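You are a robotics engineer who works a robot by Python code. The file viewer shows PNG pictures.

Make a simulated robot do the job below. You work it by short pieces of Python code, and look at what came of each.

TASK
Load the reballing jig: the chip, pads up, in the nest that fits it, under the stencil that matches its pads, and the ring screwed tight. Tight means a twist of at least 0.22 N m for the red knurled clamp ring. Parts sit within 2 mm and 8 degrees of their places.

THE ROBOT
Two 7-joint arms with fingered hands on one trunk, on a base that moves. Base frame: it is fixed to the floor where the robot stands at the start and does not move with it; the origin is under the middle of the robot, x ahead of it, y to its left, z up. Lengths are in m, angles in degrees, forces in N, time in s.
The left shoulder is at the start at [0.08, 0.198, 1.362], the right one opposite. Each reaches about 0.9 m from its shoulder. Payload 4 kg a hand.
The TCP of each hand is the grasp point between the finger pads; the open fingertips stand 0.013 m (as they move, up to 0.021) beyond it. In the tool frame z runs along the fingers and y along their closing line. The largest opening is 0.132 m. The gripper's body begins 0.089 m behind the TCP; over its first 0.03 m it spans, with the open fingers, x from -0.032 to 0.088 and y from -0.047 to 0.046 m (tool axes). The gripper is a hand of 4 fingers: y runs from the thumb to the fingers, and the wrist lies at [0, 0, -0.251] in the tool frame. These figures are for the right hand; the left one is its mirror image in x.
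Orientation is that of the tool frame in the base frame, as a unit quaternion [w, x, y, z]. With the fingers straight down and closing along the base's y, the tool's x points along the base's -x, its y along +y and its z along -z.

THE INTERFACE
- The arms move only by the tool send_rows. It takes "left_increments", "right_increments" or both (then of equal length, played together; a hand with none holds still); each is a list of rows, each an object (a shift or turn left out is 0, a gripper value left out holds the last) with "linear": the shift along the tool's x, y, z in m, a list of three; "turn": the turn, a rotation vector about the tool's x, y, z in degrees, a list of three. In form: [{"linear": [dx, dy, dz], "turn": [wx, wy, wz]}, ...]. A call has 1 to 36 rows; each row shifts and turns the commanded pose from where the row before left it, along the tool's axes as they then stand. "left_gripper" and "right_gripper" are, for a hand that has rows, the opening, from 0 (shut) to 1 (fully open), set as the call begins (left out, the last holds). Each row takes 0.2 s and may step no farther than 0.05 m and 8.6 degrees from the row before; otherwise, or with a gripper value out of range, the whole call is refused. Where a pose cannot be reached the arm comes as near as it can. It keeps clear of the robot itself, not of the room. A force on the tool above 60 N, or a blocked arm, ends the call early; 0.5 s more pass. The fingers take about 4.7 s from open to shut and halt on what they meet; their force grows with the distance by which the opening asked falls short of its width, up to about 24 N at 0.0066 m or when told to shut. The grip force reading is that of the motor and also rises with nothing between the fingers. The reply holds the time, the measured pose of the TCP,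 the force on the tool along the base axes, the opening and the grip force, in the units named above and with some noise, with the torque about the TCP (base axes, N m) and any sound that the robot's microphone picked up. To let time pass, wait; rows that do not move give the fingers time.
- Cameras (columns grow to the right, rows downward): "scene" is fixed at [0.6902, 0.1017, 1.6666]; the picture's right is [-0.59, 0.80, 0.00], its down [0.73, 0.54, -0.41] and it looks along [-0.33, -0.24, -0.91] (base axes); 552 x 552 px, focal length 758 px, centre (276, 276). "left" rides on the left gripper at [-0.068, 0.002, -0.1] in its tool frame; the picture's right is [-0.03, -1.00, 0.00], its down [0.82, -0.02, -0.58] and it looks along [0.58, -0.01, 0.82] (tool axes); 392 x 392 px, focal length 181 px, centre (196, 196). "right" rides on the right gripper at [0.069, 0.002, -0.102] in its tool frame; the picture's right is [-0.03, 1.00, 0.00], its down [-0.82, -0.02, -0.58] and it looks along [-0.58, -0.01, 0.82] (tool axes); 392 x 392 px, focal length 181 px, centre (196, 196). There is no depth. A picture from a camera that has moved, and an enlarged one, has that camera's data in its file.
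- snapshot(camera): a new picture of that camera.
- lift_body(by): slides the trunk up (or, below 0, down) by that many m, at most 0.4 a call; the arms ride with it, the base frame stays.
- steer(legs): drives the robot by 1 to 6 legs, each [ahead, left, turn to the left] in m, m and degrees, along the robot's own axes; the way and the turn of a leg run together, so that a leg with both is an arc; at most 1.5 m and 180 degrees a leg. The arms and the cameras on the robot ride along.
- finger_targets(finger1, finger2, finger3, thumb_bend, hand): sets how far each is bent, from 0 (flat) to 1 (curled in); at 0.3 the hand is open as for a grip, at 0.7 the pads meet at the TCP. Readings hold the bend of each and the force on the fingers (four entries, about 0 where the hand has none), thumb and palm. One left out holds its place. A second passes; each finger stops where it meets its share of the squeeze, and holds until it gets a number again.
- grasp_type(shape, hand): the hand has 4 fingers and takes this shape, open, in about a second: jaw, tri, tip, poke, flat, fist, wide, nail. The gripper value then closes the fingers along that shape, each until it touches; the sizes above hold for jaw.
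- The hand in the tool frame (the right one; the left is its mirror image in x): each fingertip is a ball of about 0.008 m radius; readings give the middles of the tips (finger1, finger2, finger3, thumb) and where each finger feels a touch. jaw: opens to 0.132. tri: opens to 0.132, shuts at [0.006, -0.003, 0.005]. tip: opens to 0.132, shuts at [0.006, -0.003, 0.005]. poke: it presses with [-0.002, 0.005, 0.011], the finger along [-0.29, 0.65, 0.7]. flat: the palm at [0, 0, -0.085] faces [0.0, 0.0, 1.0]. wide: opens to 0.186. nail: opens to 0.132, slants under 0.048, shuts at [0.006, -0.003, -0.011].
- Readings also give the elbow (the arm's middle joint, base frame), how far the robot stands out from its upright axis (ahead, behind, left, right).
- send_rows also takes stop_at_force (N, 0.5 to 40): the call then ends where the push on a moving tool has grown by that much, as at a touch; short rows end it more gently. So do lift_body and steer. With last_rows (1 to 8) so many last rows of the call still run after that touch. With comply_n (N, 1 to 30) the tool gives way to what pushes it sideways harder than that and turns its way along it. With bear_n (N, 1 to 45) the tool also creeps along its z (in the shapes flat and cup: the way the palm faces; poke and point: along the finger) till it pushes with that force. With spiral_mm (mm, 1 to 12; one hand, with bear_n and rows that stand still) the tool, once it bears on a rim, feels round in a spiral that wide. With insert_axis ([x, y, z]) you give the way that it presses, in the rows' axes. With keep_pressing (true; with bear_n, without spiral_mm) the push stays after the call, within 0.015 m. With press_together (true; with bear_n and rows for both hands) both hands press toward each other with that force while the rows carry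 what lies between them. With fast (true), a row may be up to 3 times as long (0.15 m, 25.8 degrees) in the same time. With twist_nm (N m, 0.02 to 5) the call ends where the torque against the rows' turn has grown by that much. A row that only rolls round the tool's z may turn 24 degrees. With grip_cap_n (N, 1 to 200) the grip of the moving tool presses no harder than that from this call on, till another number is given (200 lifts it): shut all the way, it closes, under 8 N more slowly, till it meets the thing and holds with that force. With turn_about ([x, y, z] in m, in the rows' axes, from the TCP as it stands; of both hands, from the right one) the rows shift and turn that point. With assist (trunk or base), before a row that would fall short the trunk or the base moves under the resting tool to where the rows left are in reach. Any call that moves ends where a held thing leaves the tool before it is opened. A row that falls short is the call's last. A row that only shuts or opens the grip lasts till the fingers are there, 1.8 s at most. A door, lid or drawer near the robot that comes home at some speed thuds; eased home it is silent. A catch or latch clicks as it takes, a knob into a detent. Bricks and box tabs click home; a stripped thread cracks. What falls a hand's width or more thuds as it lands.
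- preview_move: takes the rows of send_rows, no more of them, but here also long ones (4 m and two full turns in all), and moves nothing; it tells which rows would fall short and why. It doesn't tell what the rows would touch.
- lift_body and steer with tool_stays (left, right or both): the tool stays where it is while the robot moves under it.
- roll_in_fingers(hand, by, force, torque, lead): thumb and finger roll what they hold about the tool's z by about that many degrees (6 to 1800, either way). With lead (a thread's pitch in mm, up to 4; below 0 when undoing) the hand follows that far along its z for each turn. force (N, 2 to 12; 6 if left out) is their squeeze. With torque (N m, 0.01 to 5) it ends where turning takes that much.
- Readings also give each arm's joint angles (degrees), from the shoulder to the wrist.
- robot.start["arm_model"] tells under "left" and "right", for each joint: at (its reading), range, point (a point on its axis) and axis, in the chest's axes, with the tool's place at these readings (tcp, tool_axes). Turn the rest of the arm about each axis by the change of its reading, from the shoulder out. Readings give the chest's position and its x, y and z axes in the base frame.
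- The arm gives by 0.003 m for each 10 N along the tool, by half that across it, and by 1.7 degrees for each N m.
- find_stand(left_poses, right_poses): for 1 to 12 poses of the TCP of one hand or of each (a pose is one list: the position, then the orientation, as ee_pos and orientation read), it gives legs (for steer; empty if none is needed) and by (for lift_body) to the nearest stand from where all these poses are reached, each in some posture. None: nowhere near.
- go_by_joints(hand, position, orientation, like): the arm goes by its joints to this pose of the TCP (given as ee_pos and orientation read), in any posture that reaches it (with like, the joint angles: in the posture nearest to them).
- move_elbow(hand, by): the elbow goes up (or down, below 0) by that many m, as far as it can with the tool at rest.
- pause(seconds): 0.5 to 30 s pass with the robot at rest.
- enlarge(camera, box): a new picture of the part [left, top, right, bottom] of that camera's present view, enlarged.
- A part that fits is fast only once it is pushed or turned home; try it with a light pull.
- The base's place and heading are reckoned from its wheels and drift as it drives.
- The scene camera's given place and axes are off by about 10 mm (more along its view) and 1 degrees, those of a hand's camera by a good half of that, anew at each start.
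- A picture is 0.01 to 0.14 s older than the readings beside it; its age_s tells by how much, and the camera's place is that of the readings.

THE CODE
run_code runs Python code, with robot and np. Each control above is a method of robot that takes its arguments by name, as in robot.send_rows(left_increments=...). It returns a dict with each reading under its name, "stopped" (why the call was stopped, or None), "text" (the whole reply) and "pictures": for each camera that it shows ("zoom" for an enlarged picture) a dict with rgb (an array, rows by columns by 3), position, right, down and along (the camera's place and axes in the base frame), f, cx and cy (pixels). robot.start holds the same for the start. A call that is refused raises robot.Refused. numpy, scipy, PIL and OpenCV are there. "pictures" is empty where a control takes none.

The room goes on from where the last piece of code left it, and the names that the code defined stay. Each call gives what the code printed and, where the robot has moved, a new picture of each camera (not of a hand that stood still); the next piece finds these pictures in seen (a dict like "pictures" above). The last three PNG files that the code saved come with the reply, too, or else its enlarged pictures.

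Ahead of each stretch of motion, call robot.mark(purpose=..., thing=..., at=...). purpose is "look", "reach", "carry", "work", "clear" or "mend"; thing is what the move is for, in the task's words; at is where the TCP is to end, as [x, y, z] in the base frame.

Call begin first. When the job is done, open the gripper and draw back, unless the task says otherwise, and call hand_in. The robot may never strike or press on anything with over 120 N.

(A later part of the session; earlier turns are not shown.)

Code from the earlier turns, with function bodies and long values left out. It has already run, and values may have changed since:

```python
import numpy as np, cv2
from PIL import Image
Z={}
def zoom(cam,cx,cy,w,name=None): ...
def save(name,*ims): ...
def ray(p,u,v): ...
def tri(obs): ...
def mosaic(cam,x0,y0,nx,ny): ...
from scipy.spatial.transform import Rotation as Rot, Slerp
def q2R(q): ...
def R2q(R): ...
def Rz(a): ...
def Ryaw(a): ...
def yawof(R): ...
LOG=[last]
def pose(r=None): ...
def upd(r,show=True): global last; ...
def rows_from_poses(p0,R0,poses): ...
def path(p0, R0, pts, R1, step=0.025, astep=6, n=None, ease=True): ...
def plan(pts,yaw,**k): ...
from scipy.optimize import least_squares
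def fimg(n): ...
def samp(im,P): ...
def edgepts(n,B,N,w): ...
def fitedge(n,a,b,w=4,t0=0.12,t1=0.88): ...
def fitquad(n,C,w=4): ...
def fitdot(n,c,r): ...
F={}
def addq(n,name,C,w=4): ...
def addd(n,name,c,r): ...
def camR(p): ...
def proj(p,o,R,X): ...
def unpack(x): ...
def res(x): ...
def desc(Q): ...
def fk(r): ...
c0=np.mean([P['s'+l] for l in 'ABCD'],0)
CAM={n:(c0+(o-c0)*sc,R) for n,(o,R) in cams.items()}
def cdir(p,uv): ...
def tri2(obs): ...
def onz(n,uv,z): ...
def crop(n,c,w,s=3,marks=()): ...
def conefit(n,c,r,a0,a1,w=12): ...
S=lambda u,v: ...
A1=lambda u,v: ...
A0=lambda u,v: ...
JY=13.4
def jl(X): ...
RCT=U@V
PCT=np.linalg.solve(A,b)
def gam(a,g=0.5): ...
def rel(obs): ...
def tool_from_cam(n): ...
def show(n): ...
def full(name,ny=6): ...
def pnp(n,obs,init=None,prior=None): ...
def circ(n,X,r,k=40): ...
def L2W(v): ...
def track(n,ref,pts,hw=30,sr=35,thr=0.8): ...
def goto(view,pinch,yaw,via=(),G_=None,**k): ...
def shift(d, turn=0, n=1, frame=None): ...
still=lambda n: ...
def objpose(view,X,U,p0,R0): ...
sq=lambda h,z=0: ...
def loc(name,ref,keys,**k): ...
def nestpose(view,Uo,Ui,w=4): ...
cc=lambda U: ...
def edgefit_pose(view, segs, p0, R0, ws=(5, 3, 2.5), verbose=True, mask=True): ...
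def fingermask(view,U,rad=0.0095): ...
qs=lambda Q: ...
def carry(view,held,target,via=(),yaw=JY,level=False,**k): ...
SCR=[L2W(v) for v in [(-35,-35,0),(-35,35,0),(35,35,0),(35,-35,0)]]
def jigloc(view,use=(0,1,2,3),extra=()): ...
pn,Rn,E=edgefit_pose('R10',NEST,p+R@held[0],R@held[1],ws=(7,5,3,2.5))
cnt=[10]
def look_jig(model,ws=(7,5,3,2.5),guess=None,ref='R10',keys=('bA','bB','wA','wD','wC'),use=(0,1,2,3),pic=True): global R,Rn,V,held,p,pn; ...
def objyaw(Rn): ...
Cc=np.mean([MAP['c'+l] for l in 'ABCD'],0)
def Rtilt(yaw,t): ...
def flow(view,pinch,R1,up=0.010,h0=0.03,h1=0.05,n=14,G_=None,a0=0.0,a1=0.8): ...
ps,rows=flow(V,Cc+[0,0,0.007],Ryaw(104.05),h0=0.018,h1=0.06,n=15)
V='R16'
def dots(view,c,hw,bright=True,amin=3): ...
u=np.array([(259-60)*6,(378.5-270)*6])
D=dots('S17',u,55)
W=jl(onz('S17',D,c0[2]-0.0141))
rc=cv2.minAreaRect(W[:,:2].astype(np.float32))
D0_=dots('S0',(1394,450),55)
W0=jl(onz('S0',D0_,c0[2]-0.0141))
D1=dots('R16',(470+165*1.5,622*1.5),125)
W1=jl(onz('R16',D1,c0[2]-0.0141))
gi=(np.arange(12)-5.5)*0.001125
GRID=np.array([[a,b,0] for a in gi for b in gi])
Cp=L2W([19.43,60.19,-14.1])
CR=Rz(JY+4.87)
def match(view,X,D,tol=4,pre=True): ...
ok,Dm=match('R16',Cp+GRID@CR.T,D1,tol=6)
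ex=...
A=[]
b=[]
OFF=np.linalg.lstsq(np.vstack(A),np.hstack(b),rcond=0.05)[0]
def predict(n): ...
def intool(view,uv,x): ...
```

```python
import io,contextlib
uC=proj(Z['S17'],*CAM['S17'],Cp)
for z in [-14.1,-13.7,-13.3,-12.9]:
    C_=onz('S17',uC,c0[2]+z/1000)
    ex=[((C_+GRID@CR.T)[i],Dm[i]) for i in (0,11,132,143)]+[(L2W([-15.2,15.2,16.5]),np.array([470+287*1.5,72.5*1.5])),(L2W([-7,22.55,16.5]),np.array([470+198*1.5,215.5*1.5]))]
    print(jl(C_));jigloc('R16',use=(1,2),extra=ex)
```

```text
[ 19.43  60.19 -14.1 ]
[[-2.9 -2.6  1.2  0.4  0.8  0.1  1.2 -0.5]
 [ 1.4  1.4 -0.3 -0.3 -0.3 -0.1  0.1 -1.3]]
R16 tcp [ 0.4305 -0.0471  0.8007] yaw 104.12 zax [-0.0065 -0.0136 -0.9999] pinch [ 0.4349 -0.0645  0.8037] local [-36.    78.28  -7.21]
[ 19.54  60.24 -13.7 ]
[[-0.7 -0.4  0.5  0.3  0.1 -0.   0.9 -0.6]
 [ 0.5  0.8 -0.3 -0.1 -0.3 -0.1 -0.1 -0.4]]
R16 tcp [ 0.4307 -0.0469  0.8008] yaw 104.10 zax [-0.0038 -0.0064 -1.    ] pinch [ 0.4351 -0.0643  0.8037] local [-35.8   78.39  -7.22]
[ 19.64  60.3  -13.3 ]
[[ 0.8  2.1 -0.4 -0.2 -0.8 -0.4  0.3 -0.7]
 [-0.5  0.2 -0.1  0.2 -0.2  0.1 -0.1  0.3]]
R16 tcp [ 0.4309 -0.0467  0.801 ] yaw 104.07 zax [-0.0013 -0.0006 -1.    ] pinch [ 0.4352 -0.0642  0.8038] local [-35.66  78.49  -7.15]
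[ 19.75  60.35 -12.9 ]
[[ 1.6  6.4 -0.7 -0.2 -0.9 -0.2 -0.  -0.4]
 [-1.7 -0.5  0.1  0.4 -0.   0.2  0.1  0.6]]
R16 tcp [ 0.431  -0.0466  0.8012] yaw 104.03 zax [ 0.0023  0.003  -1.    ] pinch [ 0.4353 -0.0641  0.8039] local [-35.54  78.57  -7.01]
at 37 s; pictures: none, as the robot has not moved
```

```python
Cp=onz('S17',uC,c0[2]-0.01355)
ex=[((Cp+GRID@CR.T)[i],Dm[i]) for i in (0,11,132,143)]+ex[4:]
p,R=jigloc('R16',use=(1,2),extra=ex)
RC=Rtilt(JY+94.87,1.2)
robot.mark(purpose='reach',thing='chip',at=[0.489,-0.050,0.80])
rows=goto('R16',Cp+CR@[-0.0008,0,0.0022],RC,via=[lambda a,b:b+[0,0,0.010]],n=6)
r=upd(robot.send_rows(right_increments=rows+still(2),right_gripper=0.016/0.132))
def chippose(view,p0,R0,verbose=True):
    u=proj(Z[view],*CAM[view],p0);Uq=proj(Z[view],*CAM[view],p0+sq(0.0075)@R0.T);hw=int(np.abs(Uq-u).max())+45
    x0,y0=int(u[0]-hw),int(u[1]-hw); a=Z[view]['rgb'][y0:y0+2*hw,x0:x0+2*hw].astype(np.float32)
    gm=((a[...,1]>a[...,0]*1.15)&(a[...,1]>a[...,2]*1.08)).astype(np.uint8); gm=cv2.morphologyEx(cv2.morphologyEx(gm,cv2.MORPH_OPEN,np.ones((2,2))),cv2.MORPH_CLOSE,np.ones((15,15)))
    n,lab,st,cen=cv2.connectedComponentsWithStats(gm);k=1+st[1:,4].argmax()
    g=cv2.resize(a[...,2]*(lab==k),None,fx=4,fy=4,interpolation=cv2.INTER_CUBIC); lm=cv2.dilate(g,np.ones((61,61)))
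    n,lb,s2,c2=cv2.connectedComponentsWithStats(((g>0.65*lm)&(lm>70)).astype(np.uint8));A=s2[1:,4];md=np.median(A[A>100]);kk=(A>0.7*md)&(A<1.5*md)
    D=(c2[1:][kk]+0.5)/4+[x0,y0]
    U=proj(Z[view],*CAM[view],p0+GRID@R0.T);sh=(D.max(0)+D.min(0))/2-(U.max(0)+U.min(0))/2
    p_,R_=p0,R0
    for it in range(3):
        U=proj(Z[view],*CAM[view],p_+GRID@R_.T)+(sh if it==0 else 0)
        d=np.linalg.norm(U[:,None]-D[None],axis=-1);j=d.argmin(1);ok=d.min(1)<(5 if it<2 else 2)
        f=lambda x:(proj(Z[view],*CAM[view],p_+x[:3]+GRID[ok]@(Rot.from_rotvec(x[3:]).as_matrix()@R_).T)-D[j][ok]).ravel()
        s=least_squares(f,np.zeros(6),x_scale=1e-3,loss='soft_l1',f_scale=0.3);p_=p_+s.x[:3];R_=Rot.from_rotvec(s.x[3:]).as_matrix()@R_
    pt,Rt=tool_from_cam(view)
    if verbose: print('chip local',jl(p_),'rpy',Rot.from_matrix(Rz(-JY)@R_).as_euler('xyz',degrees=True).round(2),'in tool',(Rt.T@(p_-pt)*1000).round(2),'n',len(D),ok.sum(),'res %.2f'%np.std(s.fun))
    return p_,R_,D
V='R17';cnt[0]=17;full(V);CAM[V]=predict(V)
pc,Rc,D=chippose(V,Cp,CR)
ex=[((Cp+GRID@CR.T)[i],proj(Z[V],*CAM[V],pc+Rc@GRID[i])) for i in (0,11,132,143)]
p,R=jigloc(V,use=(1,2),extra=ex)
pc,Rc,D=chippose(V,Cp,CR);print(jl(Cp))
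save('a1.png',crop(V,(1370,1200),600,1.6,D))
```

```text
[[-0.   0.3  0.1  0.1 -0.4 -0.2  0.6 -0.7]
 [ 0.1  0.6 -0.2 -0.  -0.3 -0.  -0.1 -0. ]]
R16 tcp [ 0.4308 -0.0468  0.8009] yaw 104.08 zax [-0.0031 -0.0039 -1.    ] pinch [ 0.4352 -0.0643  0.8038] local [-35.74  78.43  -7.2 ]
t 38.5 stopped None pos [ 0.4924 -0.0514  0.8032] yaw 108.23 zax [-0.004   0.0251 -0.9997] F [-0.3, 0.6, -0.5] T [0.01, 0.03, 0.03] gap 0.016 gf 0.1 ff [0.0, 0.0, 0.0, 0.0, 0.0, 0.0]
   tips [[0.0174, 0.016, -0.0114], [-0.0185, 0.0163, -0.0107], [-0.0185, -0.0168, -0.0112], [0.0182, -0.0165, -0.011]] joints [-18.7, -2.7, 43.6, 49.1, 146.2, 109.2, -34.6]
    ['right_mean force: [0.23, -0.05, 0.1]', "right joints allow a turn about the tool's z of: [210.0, -140.0]"]
chip local [ 19.08  62.85 -14.74] rpy [0.16 0.01 4.98] in tool [17.74 -0.56 -0.3 ] n 144 144 res 0.12
[[-0.1 -0.1  0.4  0.3 -0.2 -0.2]
 [ 0.   0.1 -0.3  0.3 -0.4  0.2]]
R17 tcp [ 0.4871 -0.0522  0.7971] yaw 108.20 zax [-0.0048  0.0218 -0.9997] pinch [ 0.4927 -0.0694  0.7995] local [ 19.03  60.12 -11.48]
chip local [ 19.57  60.48 -13.97] rpy [-0.07 -0.03  4.9 ] in tool [17.74 -0.56 -0.3 ] n 144 144 res 0.12
[ 19.58  60.26 -13.55]
at 39 s; pictures: scene, right, a1.png
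```

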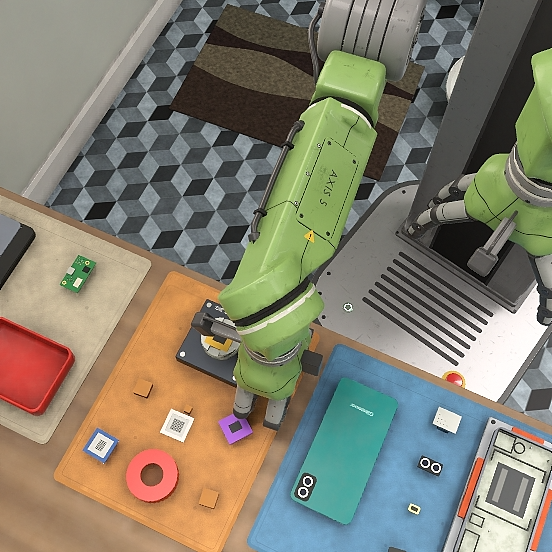

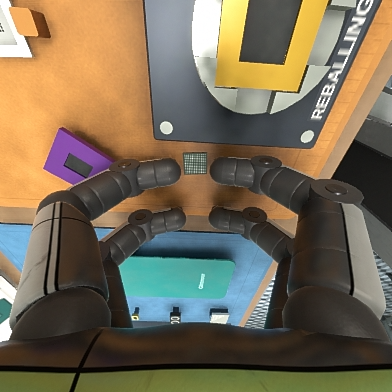

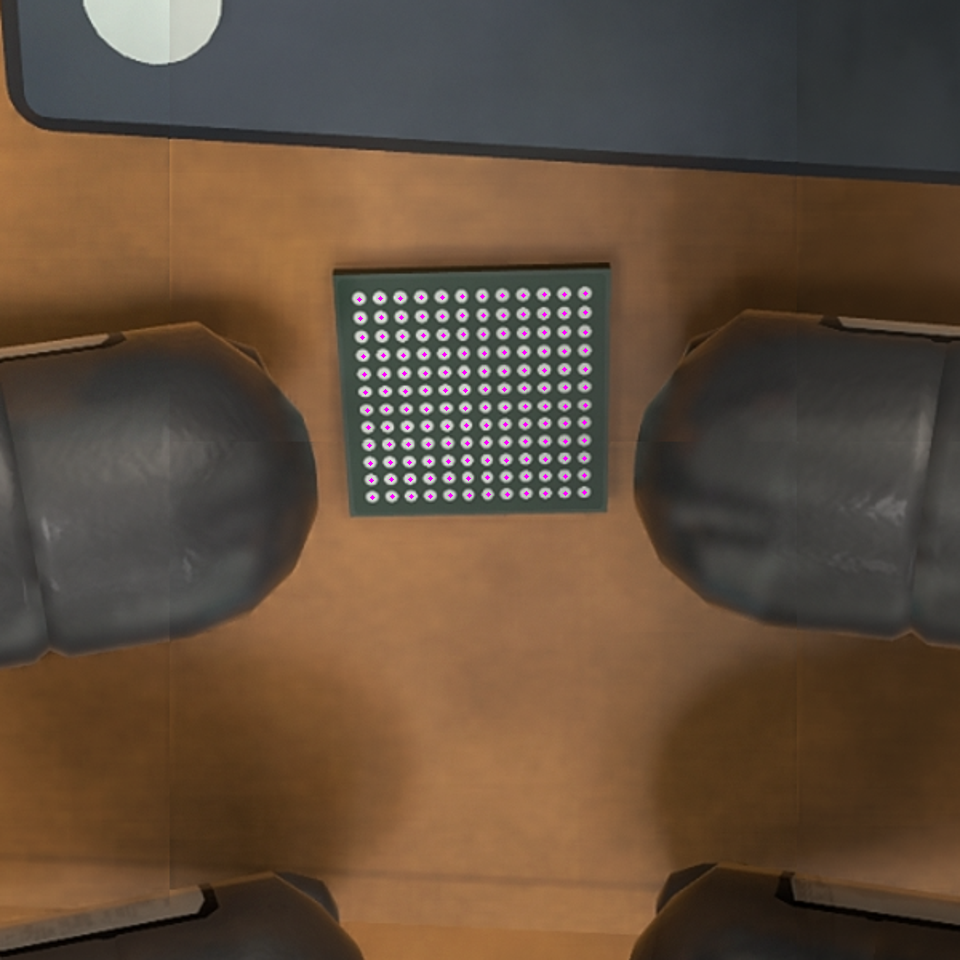

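```python
gi=(np.arange(12)-5.5)*0.00112; GRID=np.array([[a,b,0] for a in gi for b in gi])
r=upd(robot.send_rows(right_increments=shift([0,0.1,-2.6],n=2)+still(4),bear_n=3))
r=upd(robot.send_rows(right_increments=still(6),right_gripper=0,grip_cap_n=5,bear_n=3))
V='R18';cnt[0]=18;full(V);CAM[V]=predict(V)
ex=track(V,'R17',[L2W([65.24,57.41,-3.65]),L2W([89.22,39.2,-3.65]),L2W([107.45,63.21,-3.65]),'wB'],thr=0.7)
p,R=jigloc(V,use=(1,2),extra=ex)
pc,Rc,D=chippose(V,Cp,CR);print(jl(Cp))
save('a1.png',crop(V,(1370,1200),600,1.6,D))
```

```text
t 40.0 stopped None pos [ 0.4922 -0.0518  0.7992] yaw 108.23 zax [-0.0036  0.0223 -0.9997] F [0.5, -0.3, 4.1] T [-0.05, -0.05, 0.02] gap 0.0161 gf 0.1 ff [1.4, 0.0, 0.0, 0.0, 2.1, 0.1]
   tips [[0.0174, 0.016, -0.0114], [-0.0185, 0.0163, -0.0107], [-0.0185, -0.0168, -0.0112], [0.0182, -0.0165, -0.011]] joints [-18.8, -2.3, 42.7, 48.9, 146.7, 108.0, -33.9]
    ['right_mean force: [-0.35, -0.46, 2.63]', 'right_touch: [[0.0199, 0.0157, -0.0032], -, -, [0.019, -0.0137, -0.0019]]', "right joints allow a turn about the tool's z of: [210.0, -140.0]"]
t 42.2 stopped None pos [ 0.4923 -0.0518  0.7993] yaw 108.23 zax [-0.0036  0.0223 -0.9997] F [-0.9, -0.4, 2.8] T [-0.06, 0.0, 0.0] gap 0.0051 gf 5.1 ff [6.6, 0.0, 0.0, 0.0, 5.0, 0.0]
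   tips [[0.0181, 0.0129, -0.011], [-0.0189, 0.0055, -0.0116], [-0.0183, -0.0055, -0.0112], [0.0175, -0.0118, -0.0112]] joints [-18.8, -2.1, 42.7, 48.8, 146.7, 108.1, -34.0]
    ['right_mean force: [-0.47, 0.44, 3.5]', 'right_touch: [[0.0186, 0.0087, -0.0037], -, -, [0.0188, -0.0069, -0.0041]]', "right joints allow a turn about the tool's z of: [210.0, -140.0]"]
screw 1 not seen 0.47653812170028687
screw 2 not seen 0.47960078716278076
Traceback (most recent call last):
  File "code28", line 15, in jigloc
    print(pnp(view,ob,CAM[view]).T); return show(view)
          ~~~^^^^^^^^^^^^^^^^^^^
  File "code17", line 16, in pnp
    s=least_squares(f,np.zeros(6),x_scale=1e-3,loss='soft_l1')
  File "code17", line 15, in <lambda>
    f=lambda x:(proj(Z[n],o0+x[:3],Rot.from_rotvec(x[3:]).as_matrix()@R0,X)-U).ravel()
                ~~~~^^^^^^^^^^^^^^^^^^^^^^^^^^^^^^^^^^^^^^^^^^^^^^^^^^^^^^^
  File "code9", line 61, in proj
    Y=(np.asarray(X)-o)@R; return np.stack([p['cx']+p['f']*Y[...,0]/Y[...,2],p['cy']+p['f']*Y[...,1]/Y[...,2]],-1)
       ~~~~~~~~~~~~~^~
ValueError: operands could not be broadcast together with shapes (0,) (3,)
at 42 s; pictures: scene, right, 861_zoom.png, 862_zoom.png, 863_zoom.png
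```

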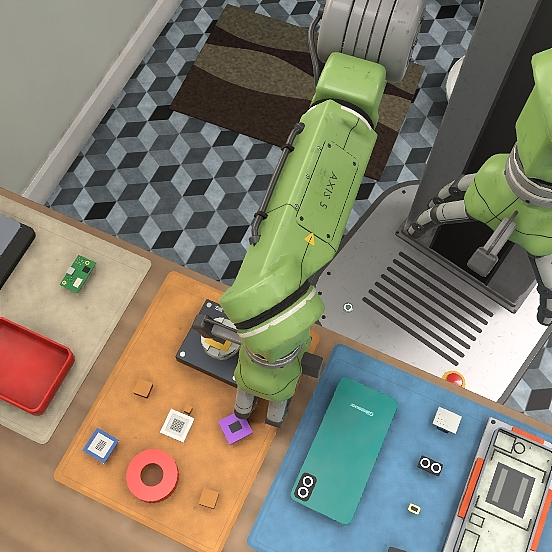

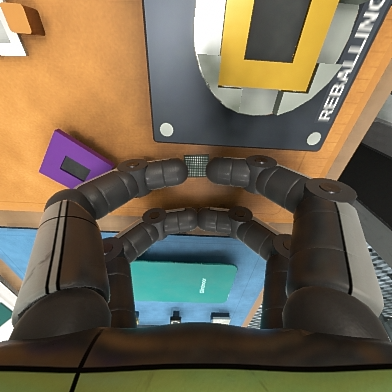

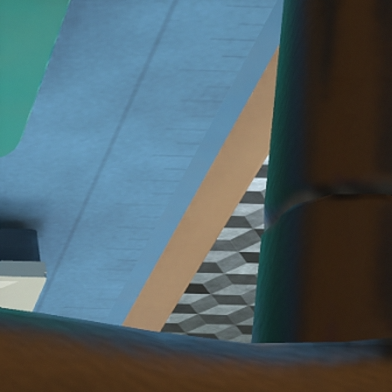

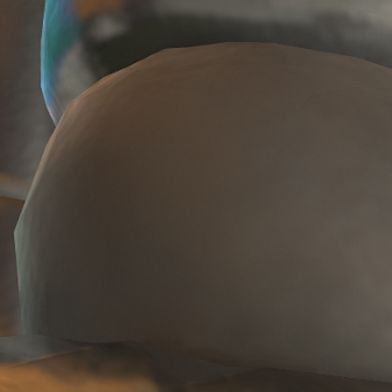

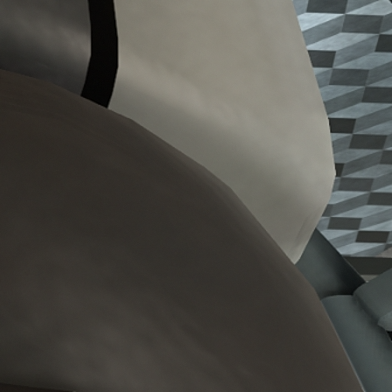

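```python
def screws(view,use,sr=60):
    im=Z[view]['rgb']; a=np.linspace(0,2*np.pi,48,endpoint=False); ring=np.c_[np.cos(a),np.sin(a),0*a]
    ob=[]
    for i in use:
        Uc=proj(Z[view],*CAM[view],SCR[i]+0.003*ring); u=proj(Z[view],*CAM[view],SCR[i]); ui=u.round().astype(int); hw=int(np.abs(Uc-u).max())+8
        T=np.zeros((2*hw,2*hw),np.float32); cv2.fillPoly(T,[(Uc-ui+hw-0.5).round().astype(np.int32)],1)
        M=cv2.matchTemplate(np.ascontiguousarray(im[ui[1]-hw-sr:ui[1]+hw+sr,ui[0]-hw-sr:ui[0]+hw+sr,2]).astype(np.float32),T,cv2.TM_CCOEFF_NORMED);_,mx,_,l=cv2.minMaxLoc(M)
        d=np.array(l)-sr; N=(Uc-u);N/=np.linalg.norm(N,axis=1,keepdims=True)
        E=edgepts(view,Uc+d,N,5); e=np.array(cv2.fitEllipse(E.astype(np.float32))[0])-np.array(cv2.fitEllipse(Uc.astype(np.float32))[0])
        if mx>0.75: ob.append((SCR[i],u+e))
        else: print('screw',i,'not seen',mx)
    return ob
def jigloc(view,use=(0,1,2,3),ref=None,keys=(),thr=0.8):
    ob=screws(view,use);o0,R0=CAM[view]
    X=np.array([a for a,_ in ob]);U=np.array([b for _,b in ob])
    s=least_squares(lambda x:(proj(Z[view],o0+x,R0,X)-U).ravel(),np.zeros(3),x_scale=1e-3);CAM[view]=(o0+s.x,R0)
    ob=screws(view,use,20)+(track(view,ref,keys,thr=thr) if ref else [])
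    print(pnp(view,ob,CAM[view]).T); return show(view)
print(Z['R17']['position']-CAM['R17'][0],Z['R18']['position']-Z['R17']['position'])
PK=[L2W([65.24,57.41,-3.65]),L2W([89.22,39.2,-3.65]),L2W([107.45,63.21,-3.65]),'wB',L2W([15.2,15.2,16.5]),L2W([-15.2,15.2,16.5])]
p,R=jigloc(V,(1,2),'R17',PK)
pc,Rc,D=chippose(V,Cp,CR);print(jl(Cp))
save('a1.png',crop(V,(1370,1200),600,1.6,D))
```

```text
[ 0.0028 -0.0017  0.0015] [ 0.0016  0.0022 -0.0034]
[[-0.3 -0.1  0.1 -0.  -0.1  0.   0.3]
 [-0.   0.3 -0.  -0.3  0.2 -0.1 -0. ]]
R18 tcp [ 0.4877 -0.0516  0.7925] yaw 108.15 zax [-0.0026  0.0203 -0.9998] pinch [ 0.4933 -0.0687  0.7949] local [ 19.8   60.61 -16.06]
chip local [ 19.67  58.05 -13.67] rpy [ 0.57 -0.07  4.84] in tool [20.49  0.34 -5.25] n 51 51 res 0.14
[ 19.58  60.26 -13.55]
at 42 s; pictures: a1.png
```

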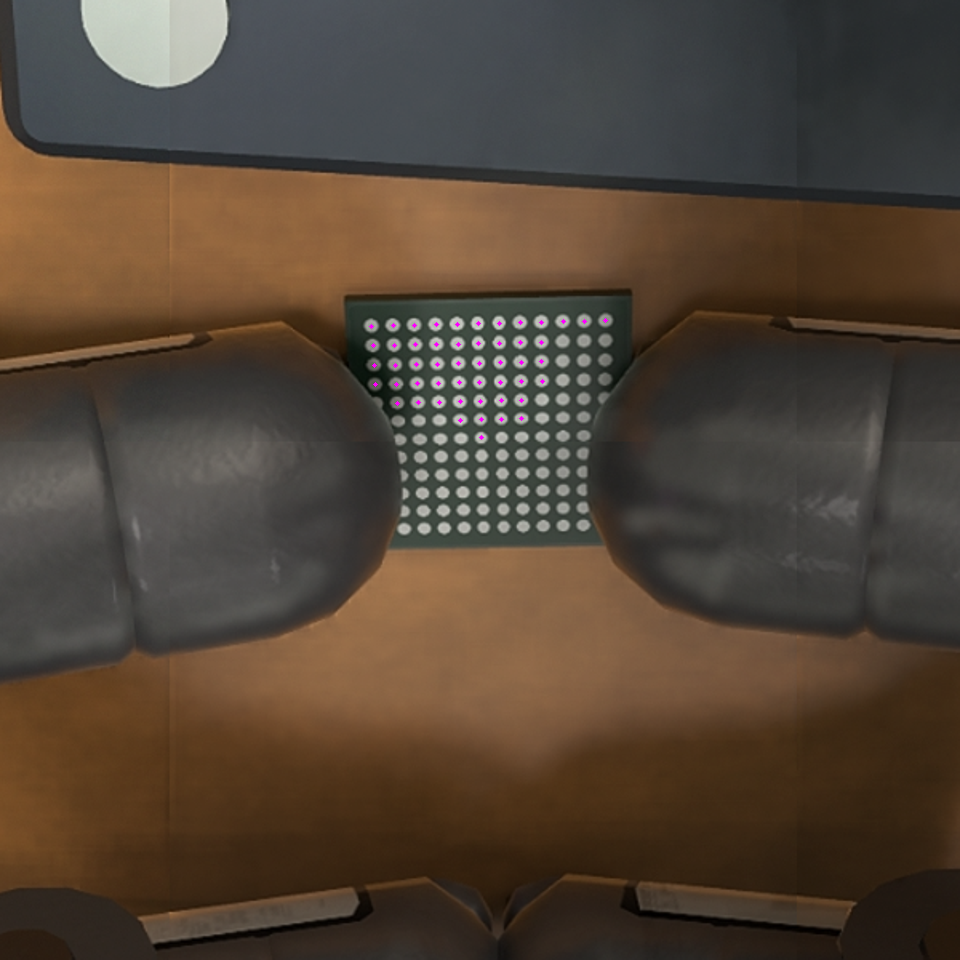

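```python
def chippose(view,p0,R0,verbose=True,pad=16):
    Uq=proj(Z[view],*CAM[view],p0+sq(0.0075)@R0.T);x0,y0=(Uq.min(0)-pad).astype(int);x1,y1=(Uq.max(0)+pad).astype(int)
    a=Z[view]['rgb'][y0:y1,x0:x1].astype(np.float32)
    g=cv2.resize(a[...,2],None,fx=4,fy=4,interpolation=cv2.INTER_CUBIC); g=cv2.GaussianBlur(g,(0,0),2)
    th=cv2.morphologyEx(g,cv2.MORPH_TOPHAT,cv2.getStructuringElement(cv2.MORPH_ELLIPSE,(51,51)));lm=cv2.dilate(th,np.ones((41,41)))
    n,lb,s2,c2=cv2.connectedComponentsWithStats(((th>0.55*lm)&(lm>40)).astype(np.uint8));A=s2[1:,4];md=np.median(A[A>200]);kk=(A>0.75*md)&(A<1.35*md)&(A>0.65*s2[1:,2]*s2[1:,3])
    D=(c2[1:][kk]+0.5)/4+[x0,y0]; D=D[~fingermask(view,D,0.008)]
    U=proj(Z[view],*CAM[view],p0+GRID@R0.T)
    tl=lambda Q:(Q[(Q[:,0]+Q[:,1]).argmin()]+Q[(-Q[:,0]+Q[:,1]).argmin()])/2
    sh=tl(D)-tl(U); p_,R_=p0,R0
    for it in range(4):
        U=proj(Z[view],*CAM[view],p_+GRID@R_.T)+(sh if it==0 else 0)
        d=np.linalg.norm(U[:,None]-D[None],axis=-1);j=d.argmin(1);ok=d.min(1)<(4.5 if it<3 else 2)
        if it==0: ok&=U[:,1]<U[:,1].min()+55
        f=lambda x:(proj(Z[view],*CAM[view],p_+x[:3]+GRID[ok]@(Rot.from_rotvec(x[3:]).as_matrix()@R_).T)-D[j][ok]).ravel()
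        s=least_squares(f,np.zeros(6),x_scale=1e-3,loss='soft_l1',f_scale=0.3);p_=p_+s.x[:3];R_=Rot.from_rotvec(s.x[3:]).as_matrix()@R_
    pt,Rt=tool_from_cam(view)
    if verbose: print('chip local',jl(p_),'rpy',Rot.from_matrix(Rz(-JY)@R_).as_euler('xyz',degrees=True).round(2),'in tool',(Rt.T@(p_-pt)*1000).round(2),'n',len(D),ok.sum(),'res %.2f'%np.std(s.fun))
    return p_,R_,D
pc,Rc,D=chippose(V,Cp,CR);held=(R.T@(pc-p),R.T@Rc)
robot.mark(purpose='carry',thing='chip',at=[0.488,-0.114,0.83])
r=upd(robot.send_rows(right_increments=shift([0,0,4])+shift([0,0,7])))
V='R19';cnt[0]=19;full(V);CAM[V]=predict(V)
p,R=jigloc(V,(1,2),'R17',PK)
save('a1.png',crop(V,(1370,1200),600,1.6))
pc,Rc,D=chippose(V,p+R@held[0],R@held[1])
```

```text
chip local [ 19.48  60.29 -13.69] rpy [0.13 0.03 4.84] in tool [18.25  0.34 -5.18] n 118 118 res 0.13
t 43.1 stopped None pos [ 0.4915 -0.0517  0.8089] yaw 108.39 zax [-0.0041  0.0251 -0.9997] F [0.8, -0.2, 0.2] T [0.01, -0.01, -0.02] gap 0.0046 gf 5.4 ff [4.3, 0.0, 0.0, 0.1, 4.5, 0.0]
   tips [[0.0184, 0.0132, -0.0098], [-0.0189, 0.0055, -0.0116], [-0.0183, -0.0055, -0.0112], [0.0175, -0.0118, -0.0112]] joints [-18.8, -3.3, 44.5, 49.7, 145.6, 110.4, -35.2]
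    ['right_touch: [[0.0185, 0.0082, -0.0032], -, -, [0.0184, -0.007, -0.0039]]', "right joints allow a turn about the tool's z of: [210.0, -140.0]"]
[[-0.  -0.2  0.1 -0.   0.  -0.   0.1]
 [-0.2  0.  -0.1  0.   0.1 -0.1  0.2]]
R19 tcp [ 0.4865 -0.0516  0.8028] yaw 108.19 zax [-0.0029  0.023  -0.9997] pinch [ 0.4921 -0.0687  0.8052] local [18.65 60.9  -5.73]
chip local [18.17 60.58 -3.81] rpy [ 0.25 -1.85  4.85] in tool [18.24  0.49 -4.72] n 119 119 res 0.12
at 43 s; pictures: scene, right, a1.png
```

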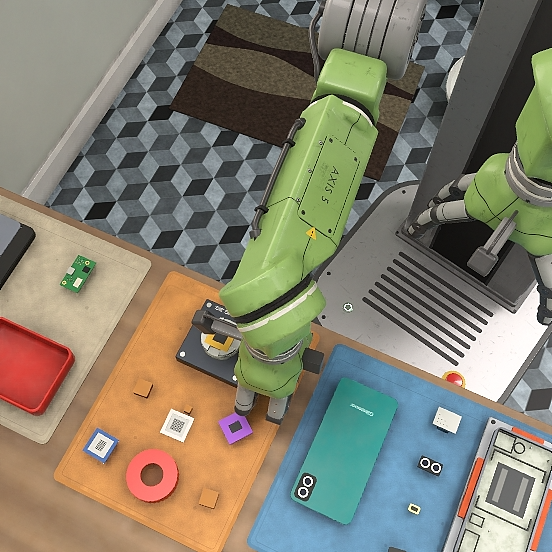

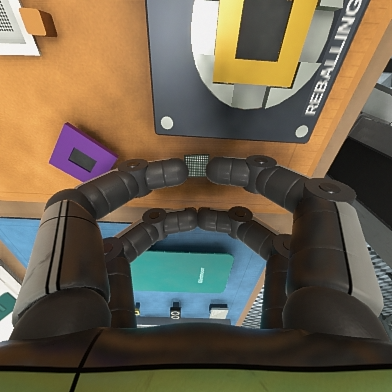

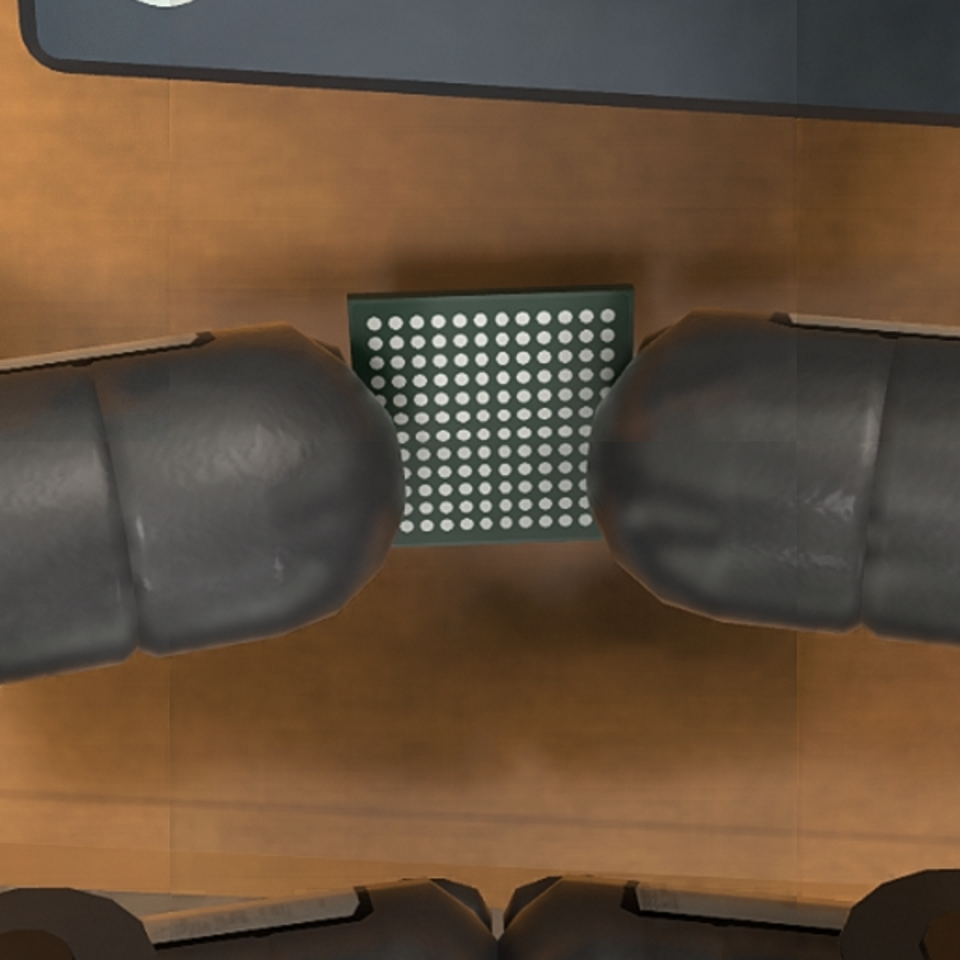

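```python
held=(R.T@(pc-p),R.T@Rc)
R1=Rtilt(yawof(R)-objyaw(Rc)-0.1,1.2)
rows=goto(V,L2W([0.1,-0.22,19.3]),R1,via=[lambda a,b:a+[0,0,0.04],lambda a,b:b+[0,0,0.014]],G_=held[0],n=8)
r=upd(robot.send_rows(right_increments=rows+still(4)))
V='R20';cnt[0]=20;full(V);CAM[V]=predict(V)
p,R=jigloc(V)
save('a1.png',crop(V,(1370,1150),600,2))
pc,Rc,D=chippose(V,p+R@held[0],R@held[1])
```

```text
t 45.6 stopped None pos [ 0.4886 -0.1142  0.8338] yaw 103.49 zax [-0.0036  0.0181 -0.9998] F [0.7, -0.2, 0.0] T [-0.01, -0.02, -0.02] gap 0.0046 gf 5.6 ff [5.0, 0.1, 0.0, 0.1, 5.0, 0.0]
   tips [[0.0182, 0.0131, -0.0111], [-0.0189, 0.0055, -0.0116], [-0.0183, -0.0055, -0.0112], [0.0175, -0.0118, -0.0112]] joints [-10.9, -10.0, 50.9, 54.2, 142.0, 116.8, -41.5]
    ['right_mean force: [-0.08, 0.09, 0.1]', 'right_touch: [[0.0187, 0.0077, -0.003], -, -, [0.0187, -0.008, -0.0048]]', "right joints allow a turn about the tool's z of: [220.0, -130.0]"]
[[ 0.  -0.  -0.   0. ]
 [-0.1  0.  -0.   0. ]]
R20 tcp [ 0.4841 -0.1141  0.827 ] yaw 103.35 zax [-0.0045  0.0174 -0.9998] pinch [ 0.4883 -0.1317  0.8295] local [ 0.31  0.53 18.55]
chip local [-0.05  0.24 20.54] rpy [-0.08 -0.38  0.05] in tool [18.25  0.36 -4.8 ] n 119 119 res 0.13
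at 46 s; pictures: scene, right, a1.png
```

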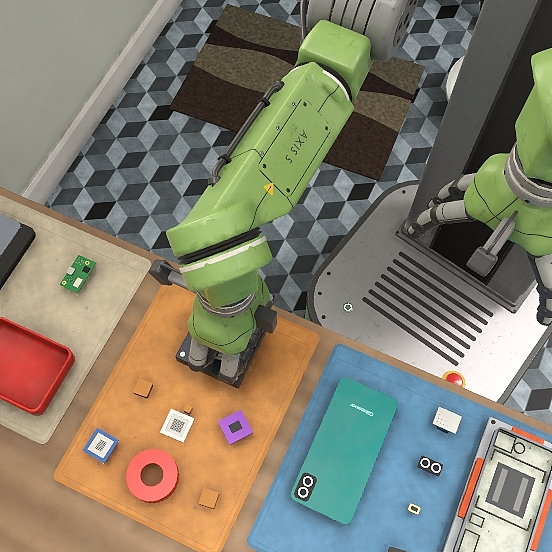

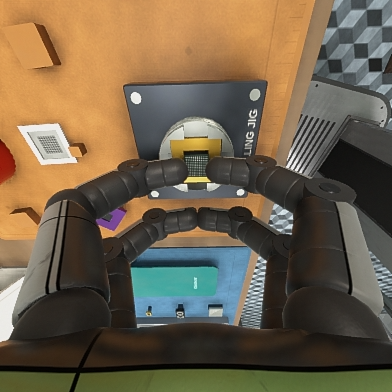

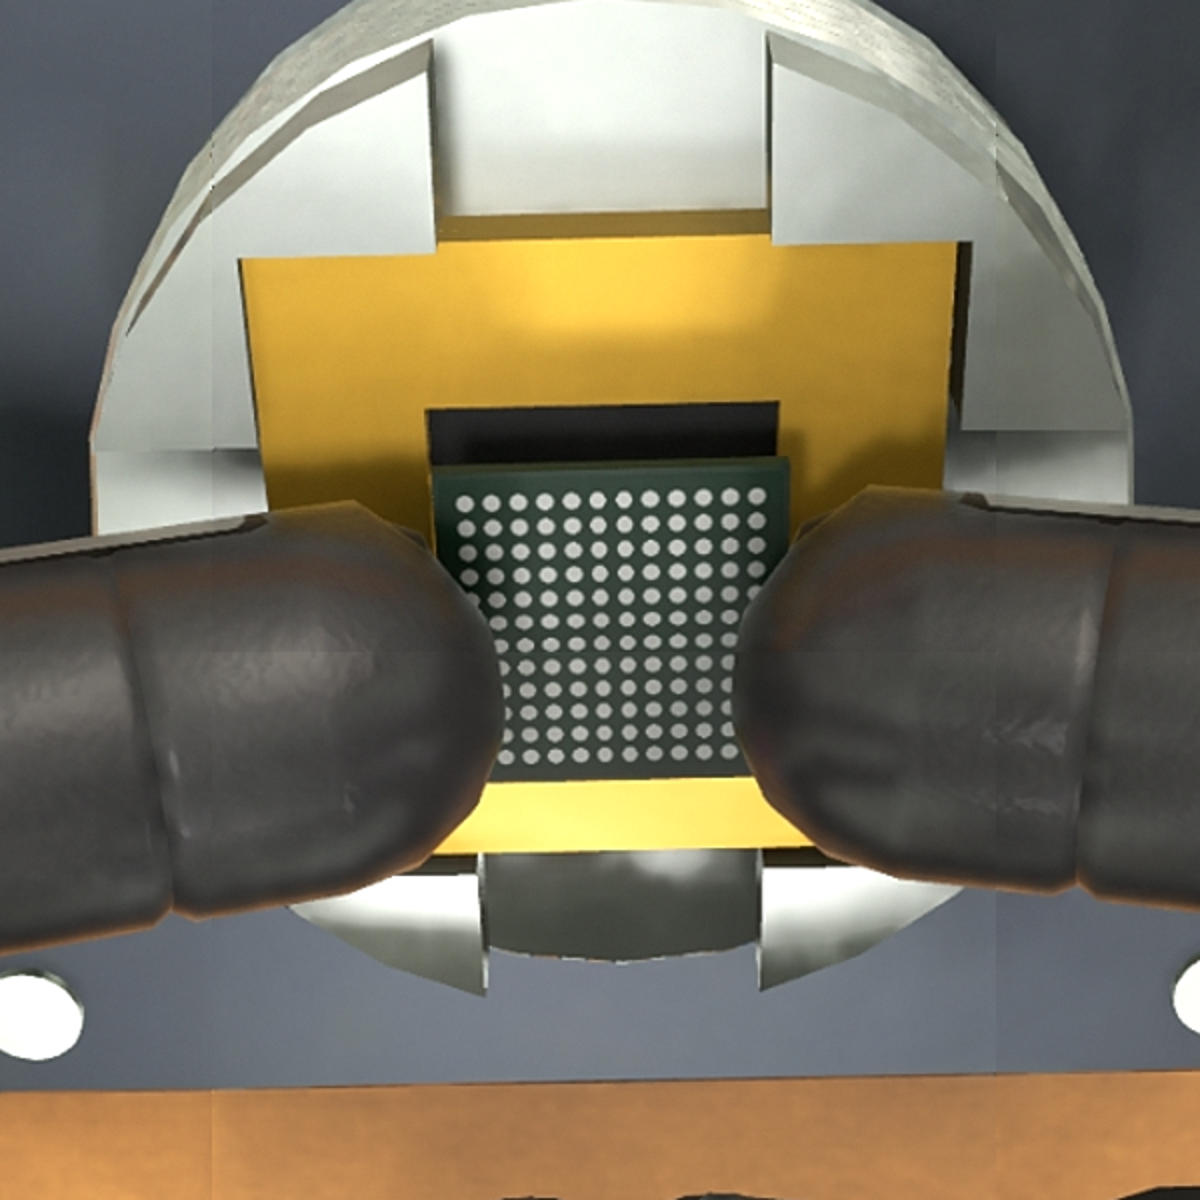

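```python
held=(R.T@(pc-p),R.T@Rc)
Q15=fitquad('R15',proj(Z['R15'],*CAM['R15'],pn+sq(0.00775)@Rn.T),3)
QS=fitquad('S16',proj(Z['S16'],*CAM['S16'],pn+sq(0.00775)@Rn.T)+[0,1.3],2.5)
o20={3:(1070+425/2,850+409/2),0:(1070+780/2,850+401/2)}
PX=[]
for i in range(4):
    X,e=tri2([('R15',*Q15[i]),('S16',*QS[i])]+([('R20',*o20[i])] if i in o20 else []));print(jl(X),e);PX.append(jl(X))
for z in (14.8,15.0,15.2):
    print(z,jl(onz('R15',Q15,c0[2]+z/1000))[:,:2].ravel(),jl(onz('S16',QS,c0[2]+z/1000)).mean(0),jl(onz('R20',np.array([o20[0],o20[3]]),c0[2]+z/1000))[:,:2].ravel())
print(jl(onz('R20',np.array([(238,259),(972,241),(436,254),(773,245)])/2+[1070,850],c0[2]+0.0165)))
```

```text
[-7.45 -7.96 15.22] [0.07 0.06 0.02]
[-7.42  7.44 15.19] [0.04 0.04]
[ 8.07  7.45 15.25] [0.03 0.03]
[ 8.02 -7.97 15.22] [0.04 0.02 0.03]
14.8 [-7.28 -7.93 -7.24  7.42  8.33  7.45  8.28 -7.97] [ 0.1775 -0.35   14.8   ] [-7.49 -7.8   8.03 -7.82]
15.0 [-7.36 -7.91 -7.33  7.41  8.22  7.44  8.17 -7.95] [ 0.235  -0.3075 15.    ] [-7.48 -7.88  8.02 -7.91]
15.2 [-7.44 -7.89 -7.41  7.4   8.1   7.43  8.05 -7.93] [ 0.2925 -0.2675 15.2   ] [-7.47 -7.96  8.   -7.99]
[[ 15.21 -15.24  16.5 ]
 [-15.21 -15.21  16.5 ]
 [  6.98 -15.24  16.5 ]
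 [ -6.99 -15.26  16.5 ]]
at 46 s; pictures: none, as the robot has not moved
```

```python
PKT=np.array([0.29,-0.27])
def look_chip(guess=None,pic=True):
    global p,R,pc,Rc,held,V
    cnt[0]+=1;V='R%d'%cnt[0]
    m=mosaic('right',112,56,3,3);m['read']=LOG[-1];Z[V]=m;CAM[V]=predict(V)
    p,R=jigloc(V)
    pc,Rc,D=chippose(V,*(guess or (p+R@held[0],R@held[1])));held=(R.T@(pc-p),R.T@Rc)
    print('error',jl(pc)[:2]-PKT)
    if pic: save('a1.png',crop(V,proj(Z[V],*CAM[V],L2W([0,0,16])),420,2.4,D))
e=jl(pc)[:2]-PKT
r=upd(robot.send_rows(right_increments=shift([-e[0],-e[1],-3.0],n=2)+still(4)))
look_chip()
```

```text
t 46.9 stopped None pos [ 0.4911 -0.1153  0.8286] yaw 103.49 zax [-0.0036  0.0181 -0.9998] F [0.4, 0.7, 0.2] T [0.01, 0.01, 0.04] gap 0.0046 gf 5.0 ff [5.0, 0.0, 0.1, 0.0, 5.0, 0.0]
   tips [[0.0182, 0.0131, -0.0111], [-0.0189, 0.0055, -0.0116], [-0.0183, -0.0055, -0.0112], [0.0175, -0.0118, -0.0112]] joints [-10.8, -9.4, 50.2, 53.9, 142.4, 116.0, -41.2]
    ['right_mean force: [-0.17, 0.09, 0.09]', 'right_touch: [[0.0195, 0.0079, -0.003], -, -, [0.02, -0.0077, -0.0033]]', "right joints allow a turn about the tool's z of: [220.0, -130.0]"]
[[-0.   0.1 -0.  -0. ]
 [ 0.1 -0.  -0.  -0. ]]
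R21 tcp [ 0.4854 -0.1151  0.8232] yaw 103.35 zax [-0.0041  0.0181 -0.9998] pinch [ 0.4895 -0.1327  0.8256] local [ 1.3  -0.69 14.68]
chip local [ 0.94 -0.97 16.67] rpy [-0.04 -0.33  0.06] in tool [18.25  0.36 -4.8 ] n 119 119 res 0.13
error [ 0.65 -0.7 ]
at 47 s; pictures: scene, right, a1.png
```

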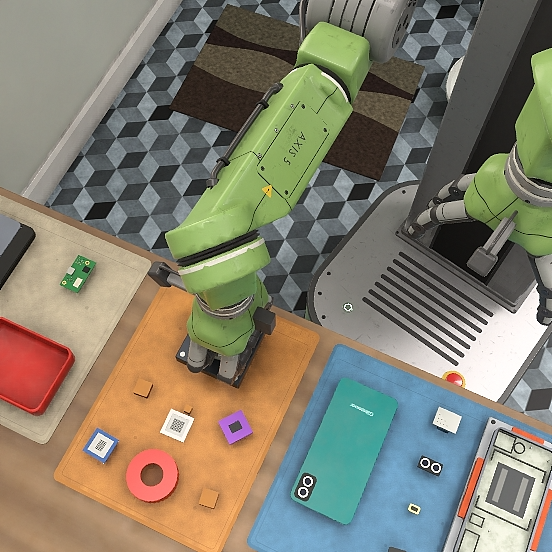

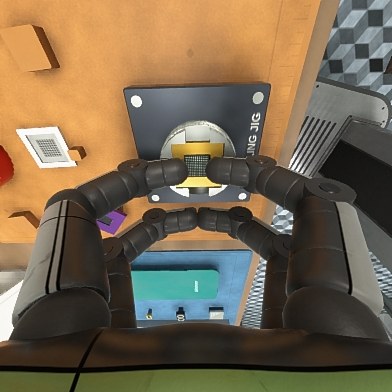

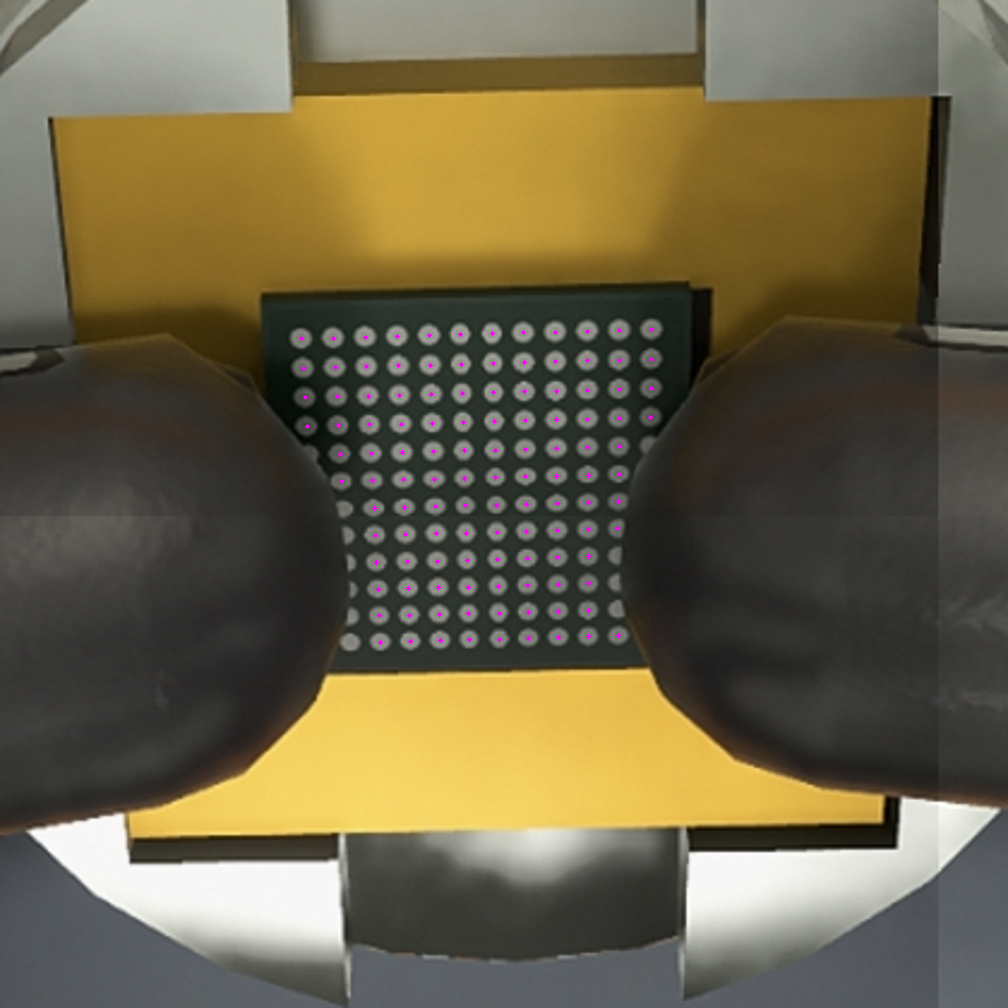

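```python
r=upd(robot.send_rows(right_increments=shift([-0.48,0.52,-0.1])+still(3)))
look_chip()
```

```text
t 47.8 stopped None pos [ 0.4906 -0.115   0.8282] yaw 103.49 zax [-0.0036  0.0181 -0.9998] F [-0.3, -0.1, 0.5] T [0.0, 0.02, -0.01] gap 0.0046 gf 4.8 ff [5.7, 0.0, 0.1, 0.1, 5.6, 0.0]
   tips [[0.0182, 0.0131, -0.0111], [-0.0189, 0.0055, -0.0116], [-0.0183, -0.0055, -0.0112], [0.0175, -0.0118, -0.0112]] joints [-10.8, -9.5, 50.1, 53.9, 142.4, 115.9, -41.1]
    ['right_mean force: [0.2, -0.03, 0.82]', 'right_touch: [[0.0178, 0.0075, -0.0041], -, -, [0.0189, -0.0075, -0.0035]]', "right joints allow a turn about the tool's z of: [220.0, -130.0]"]
[[-0.   0.1 -0.  -0. ]
 [ 0.1 -0.  -0.  -0.1]]
R22 tcp [ 0.4849 -0.1148  0.8227] yaw 103.35 zax [-0.0037  0.0172 -0.9998] pinch [ 0.4891 -0.1324  0.8252] local [ 0.92 -0.33 14.25]
chip local [ 0.68 -0.61 16.28] rpy [-0.1   0.65  0.08] in tool [18.25  0.24 -4.84] n 120 120 res 0.13
error [ 0.39 -0.34]
at 48 s; pictures: scene, a1.png
```

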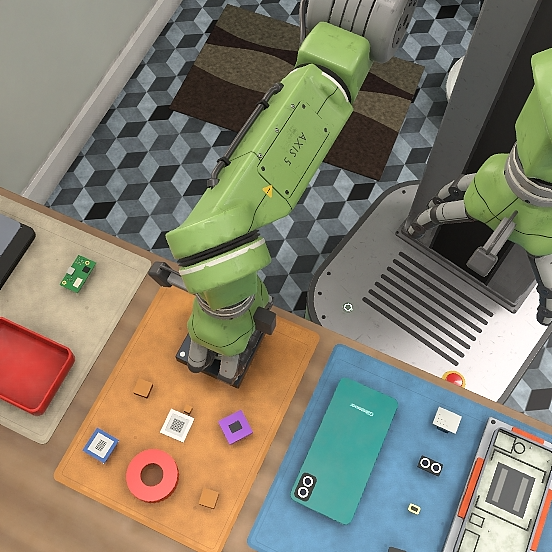

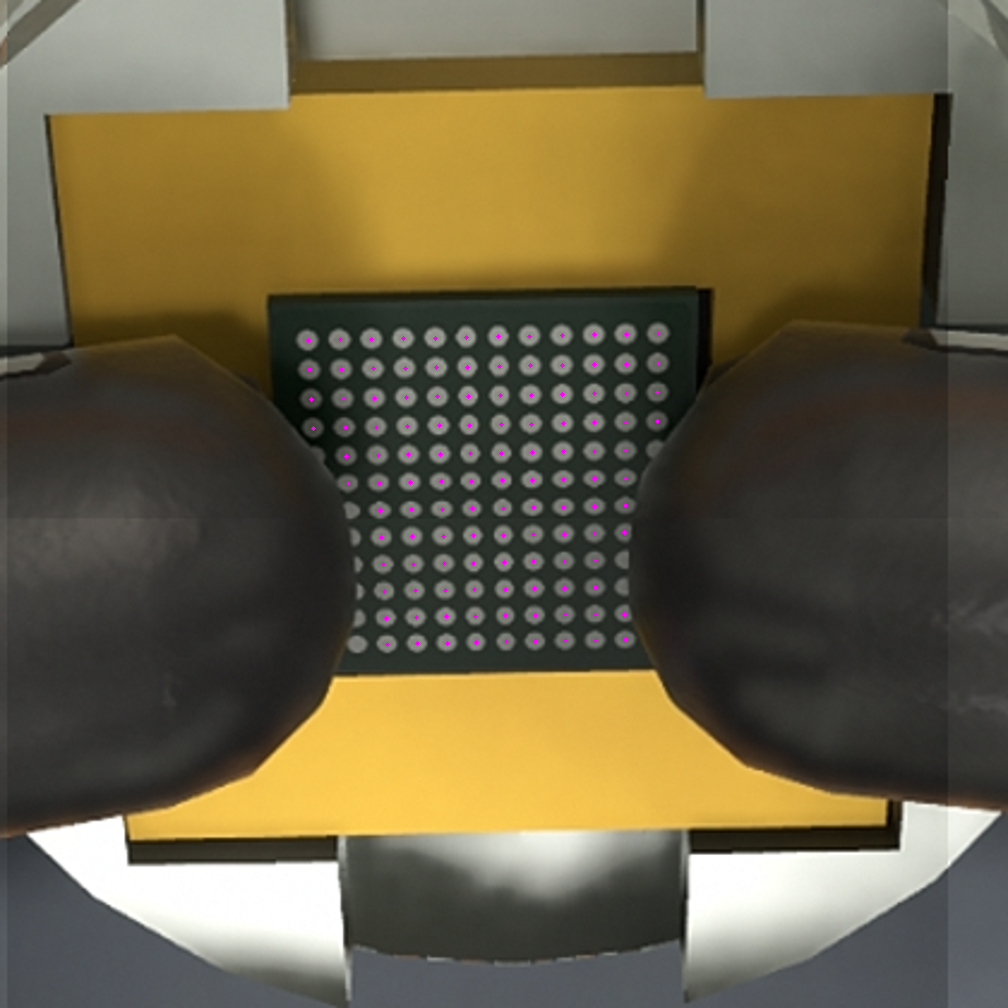

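```python
r=upd(robot.send_rows(right_increments=shift([-0.38,0.3,0])+still(3)))
look_chip()
```

```text
t 48.7 stopped None pos [ 0.4906 -0.115   0.8282] yaw 103.49 zax [-0.0036  0.0181 -0.9998] F [0.0, 1.1, 0.4] T [-0.03, 0.0, 0.04] gap 0.0046 gf 4.9 ff [5.8, 0.1, 0.0, 0.0, 5.6, 0.1]
   tips [[0.0182, 0.0131, -0.0111], [-0.0189, 0.0055, -0.0116], [-0.0183, -0.0055, -0.0112], [0.0175, -0.0118, -0.0112]] joints [-10.8, -9.5, 50.1, 53.9, 142.4, 115.9, -41.1]
    ['right_mean force: [0.36, -0.01, 0.96]', 'right_touch: [[0.0192, 0.0084, -0.0045], -, -, [0.019, -0.0064, -0.0032]]', "right joints allow a turn about the tool's z of: [220.0, -130.0]"]
[[-0.   0.1 -0.  -0. ]
 [ 0.1 -0.   0.  -0. ]]
R23 tcp [ 0.4849 -0.1149  0.8227] yaw 103.34 zax [-0.004   0.0172 -0.9998] pinch [ 0.4891 -0.1324  0.8252] local [ 0.92 -0.34 14.26]
chip local [ 0.67 -0.63 16.29] rpy [-0.1   0.67  0.08] in tool [18.26  0.24 -4.84] n 120 120 res 0.13
error [ 0.38 -0.36]
at 49 s; pictures: scene, a1.png
```

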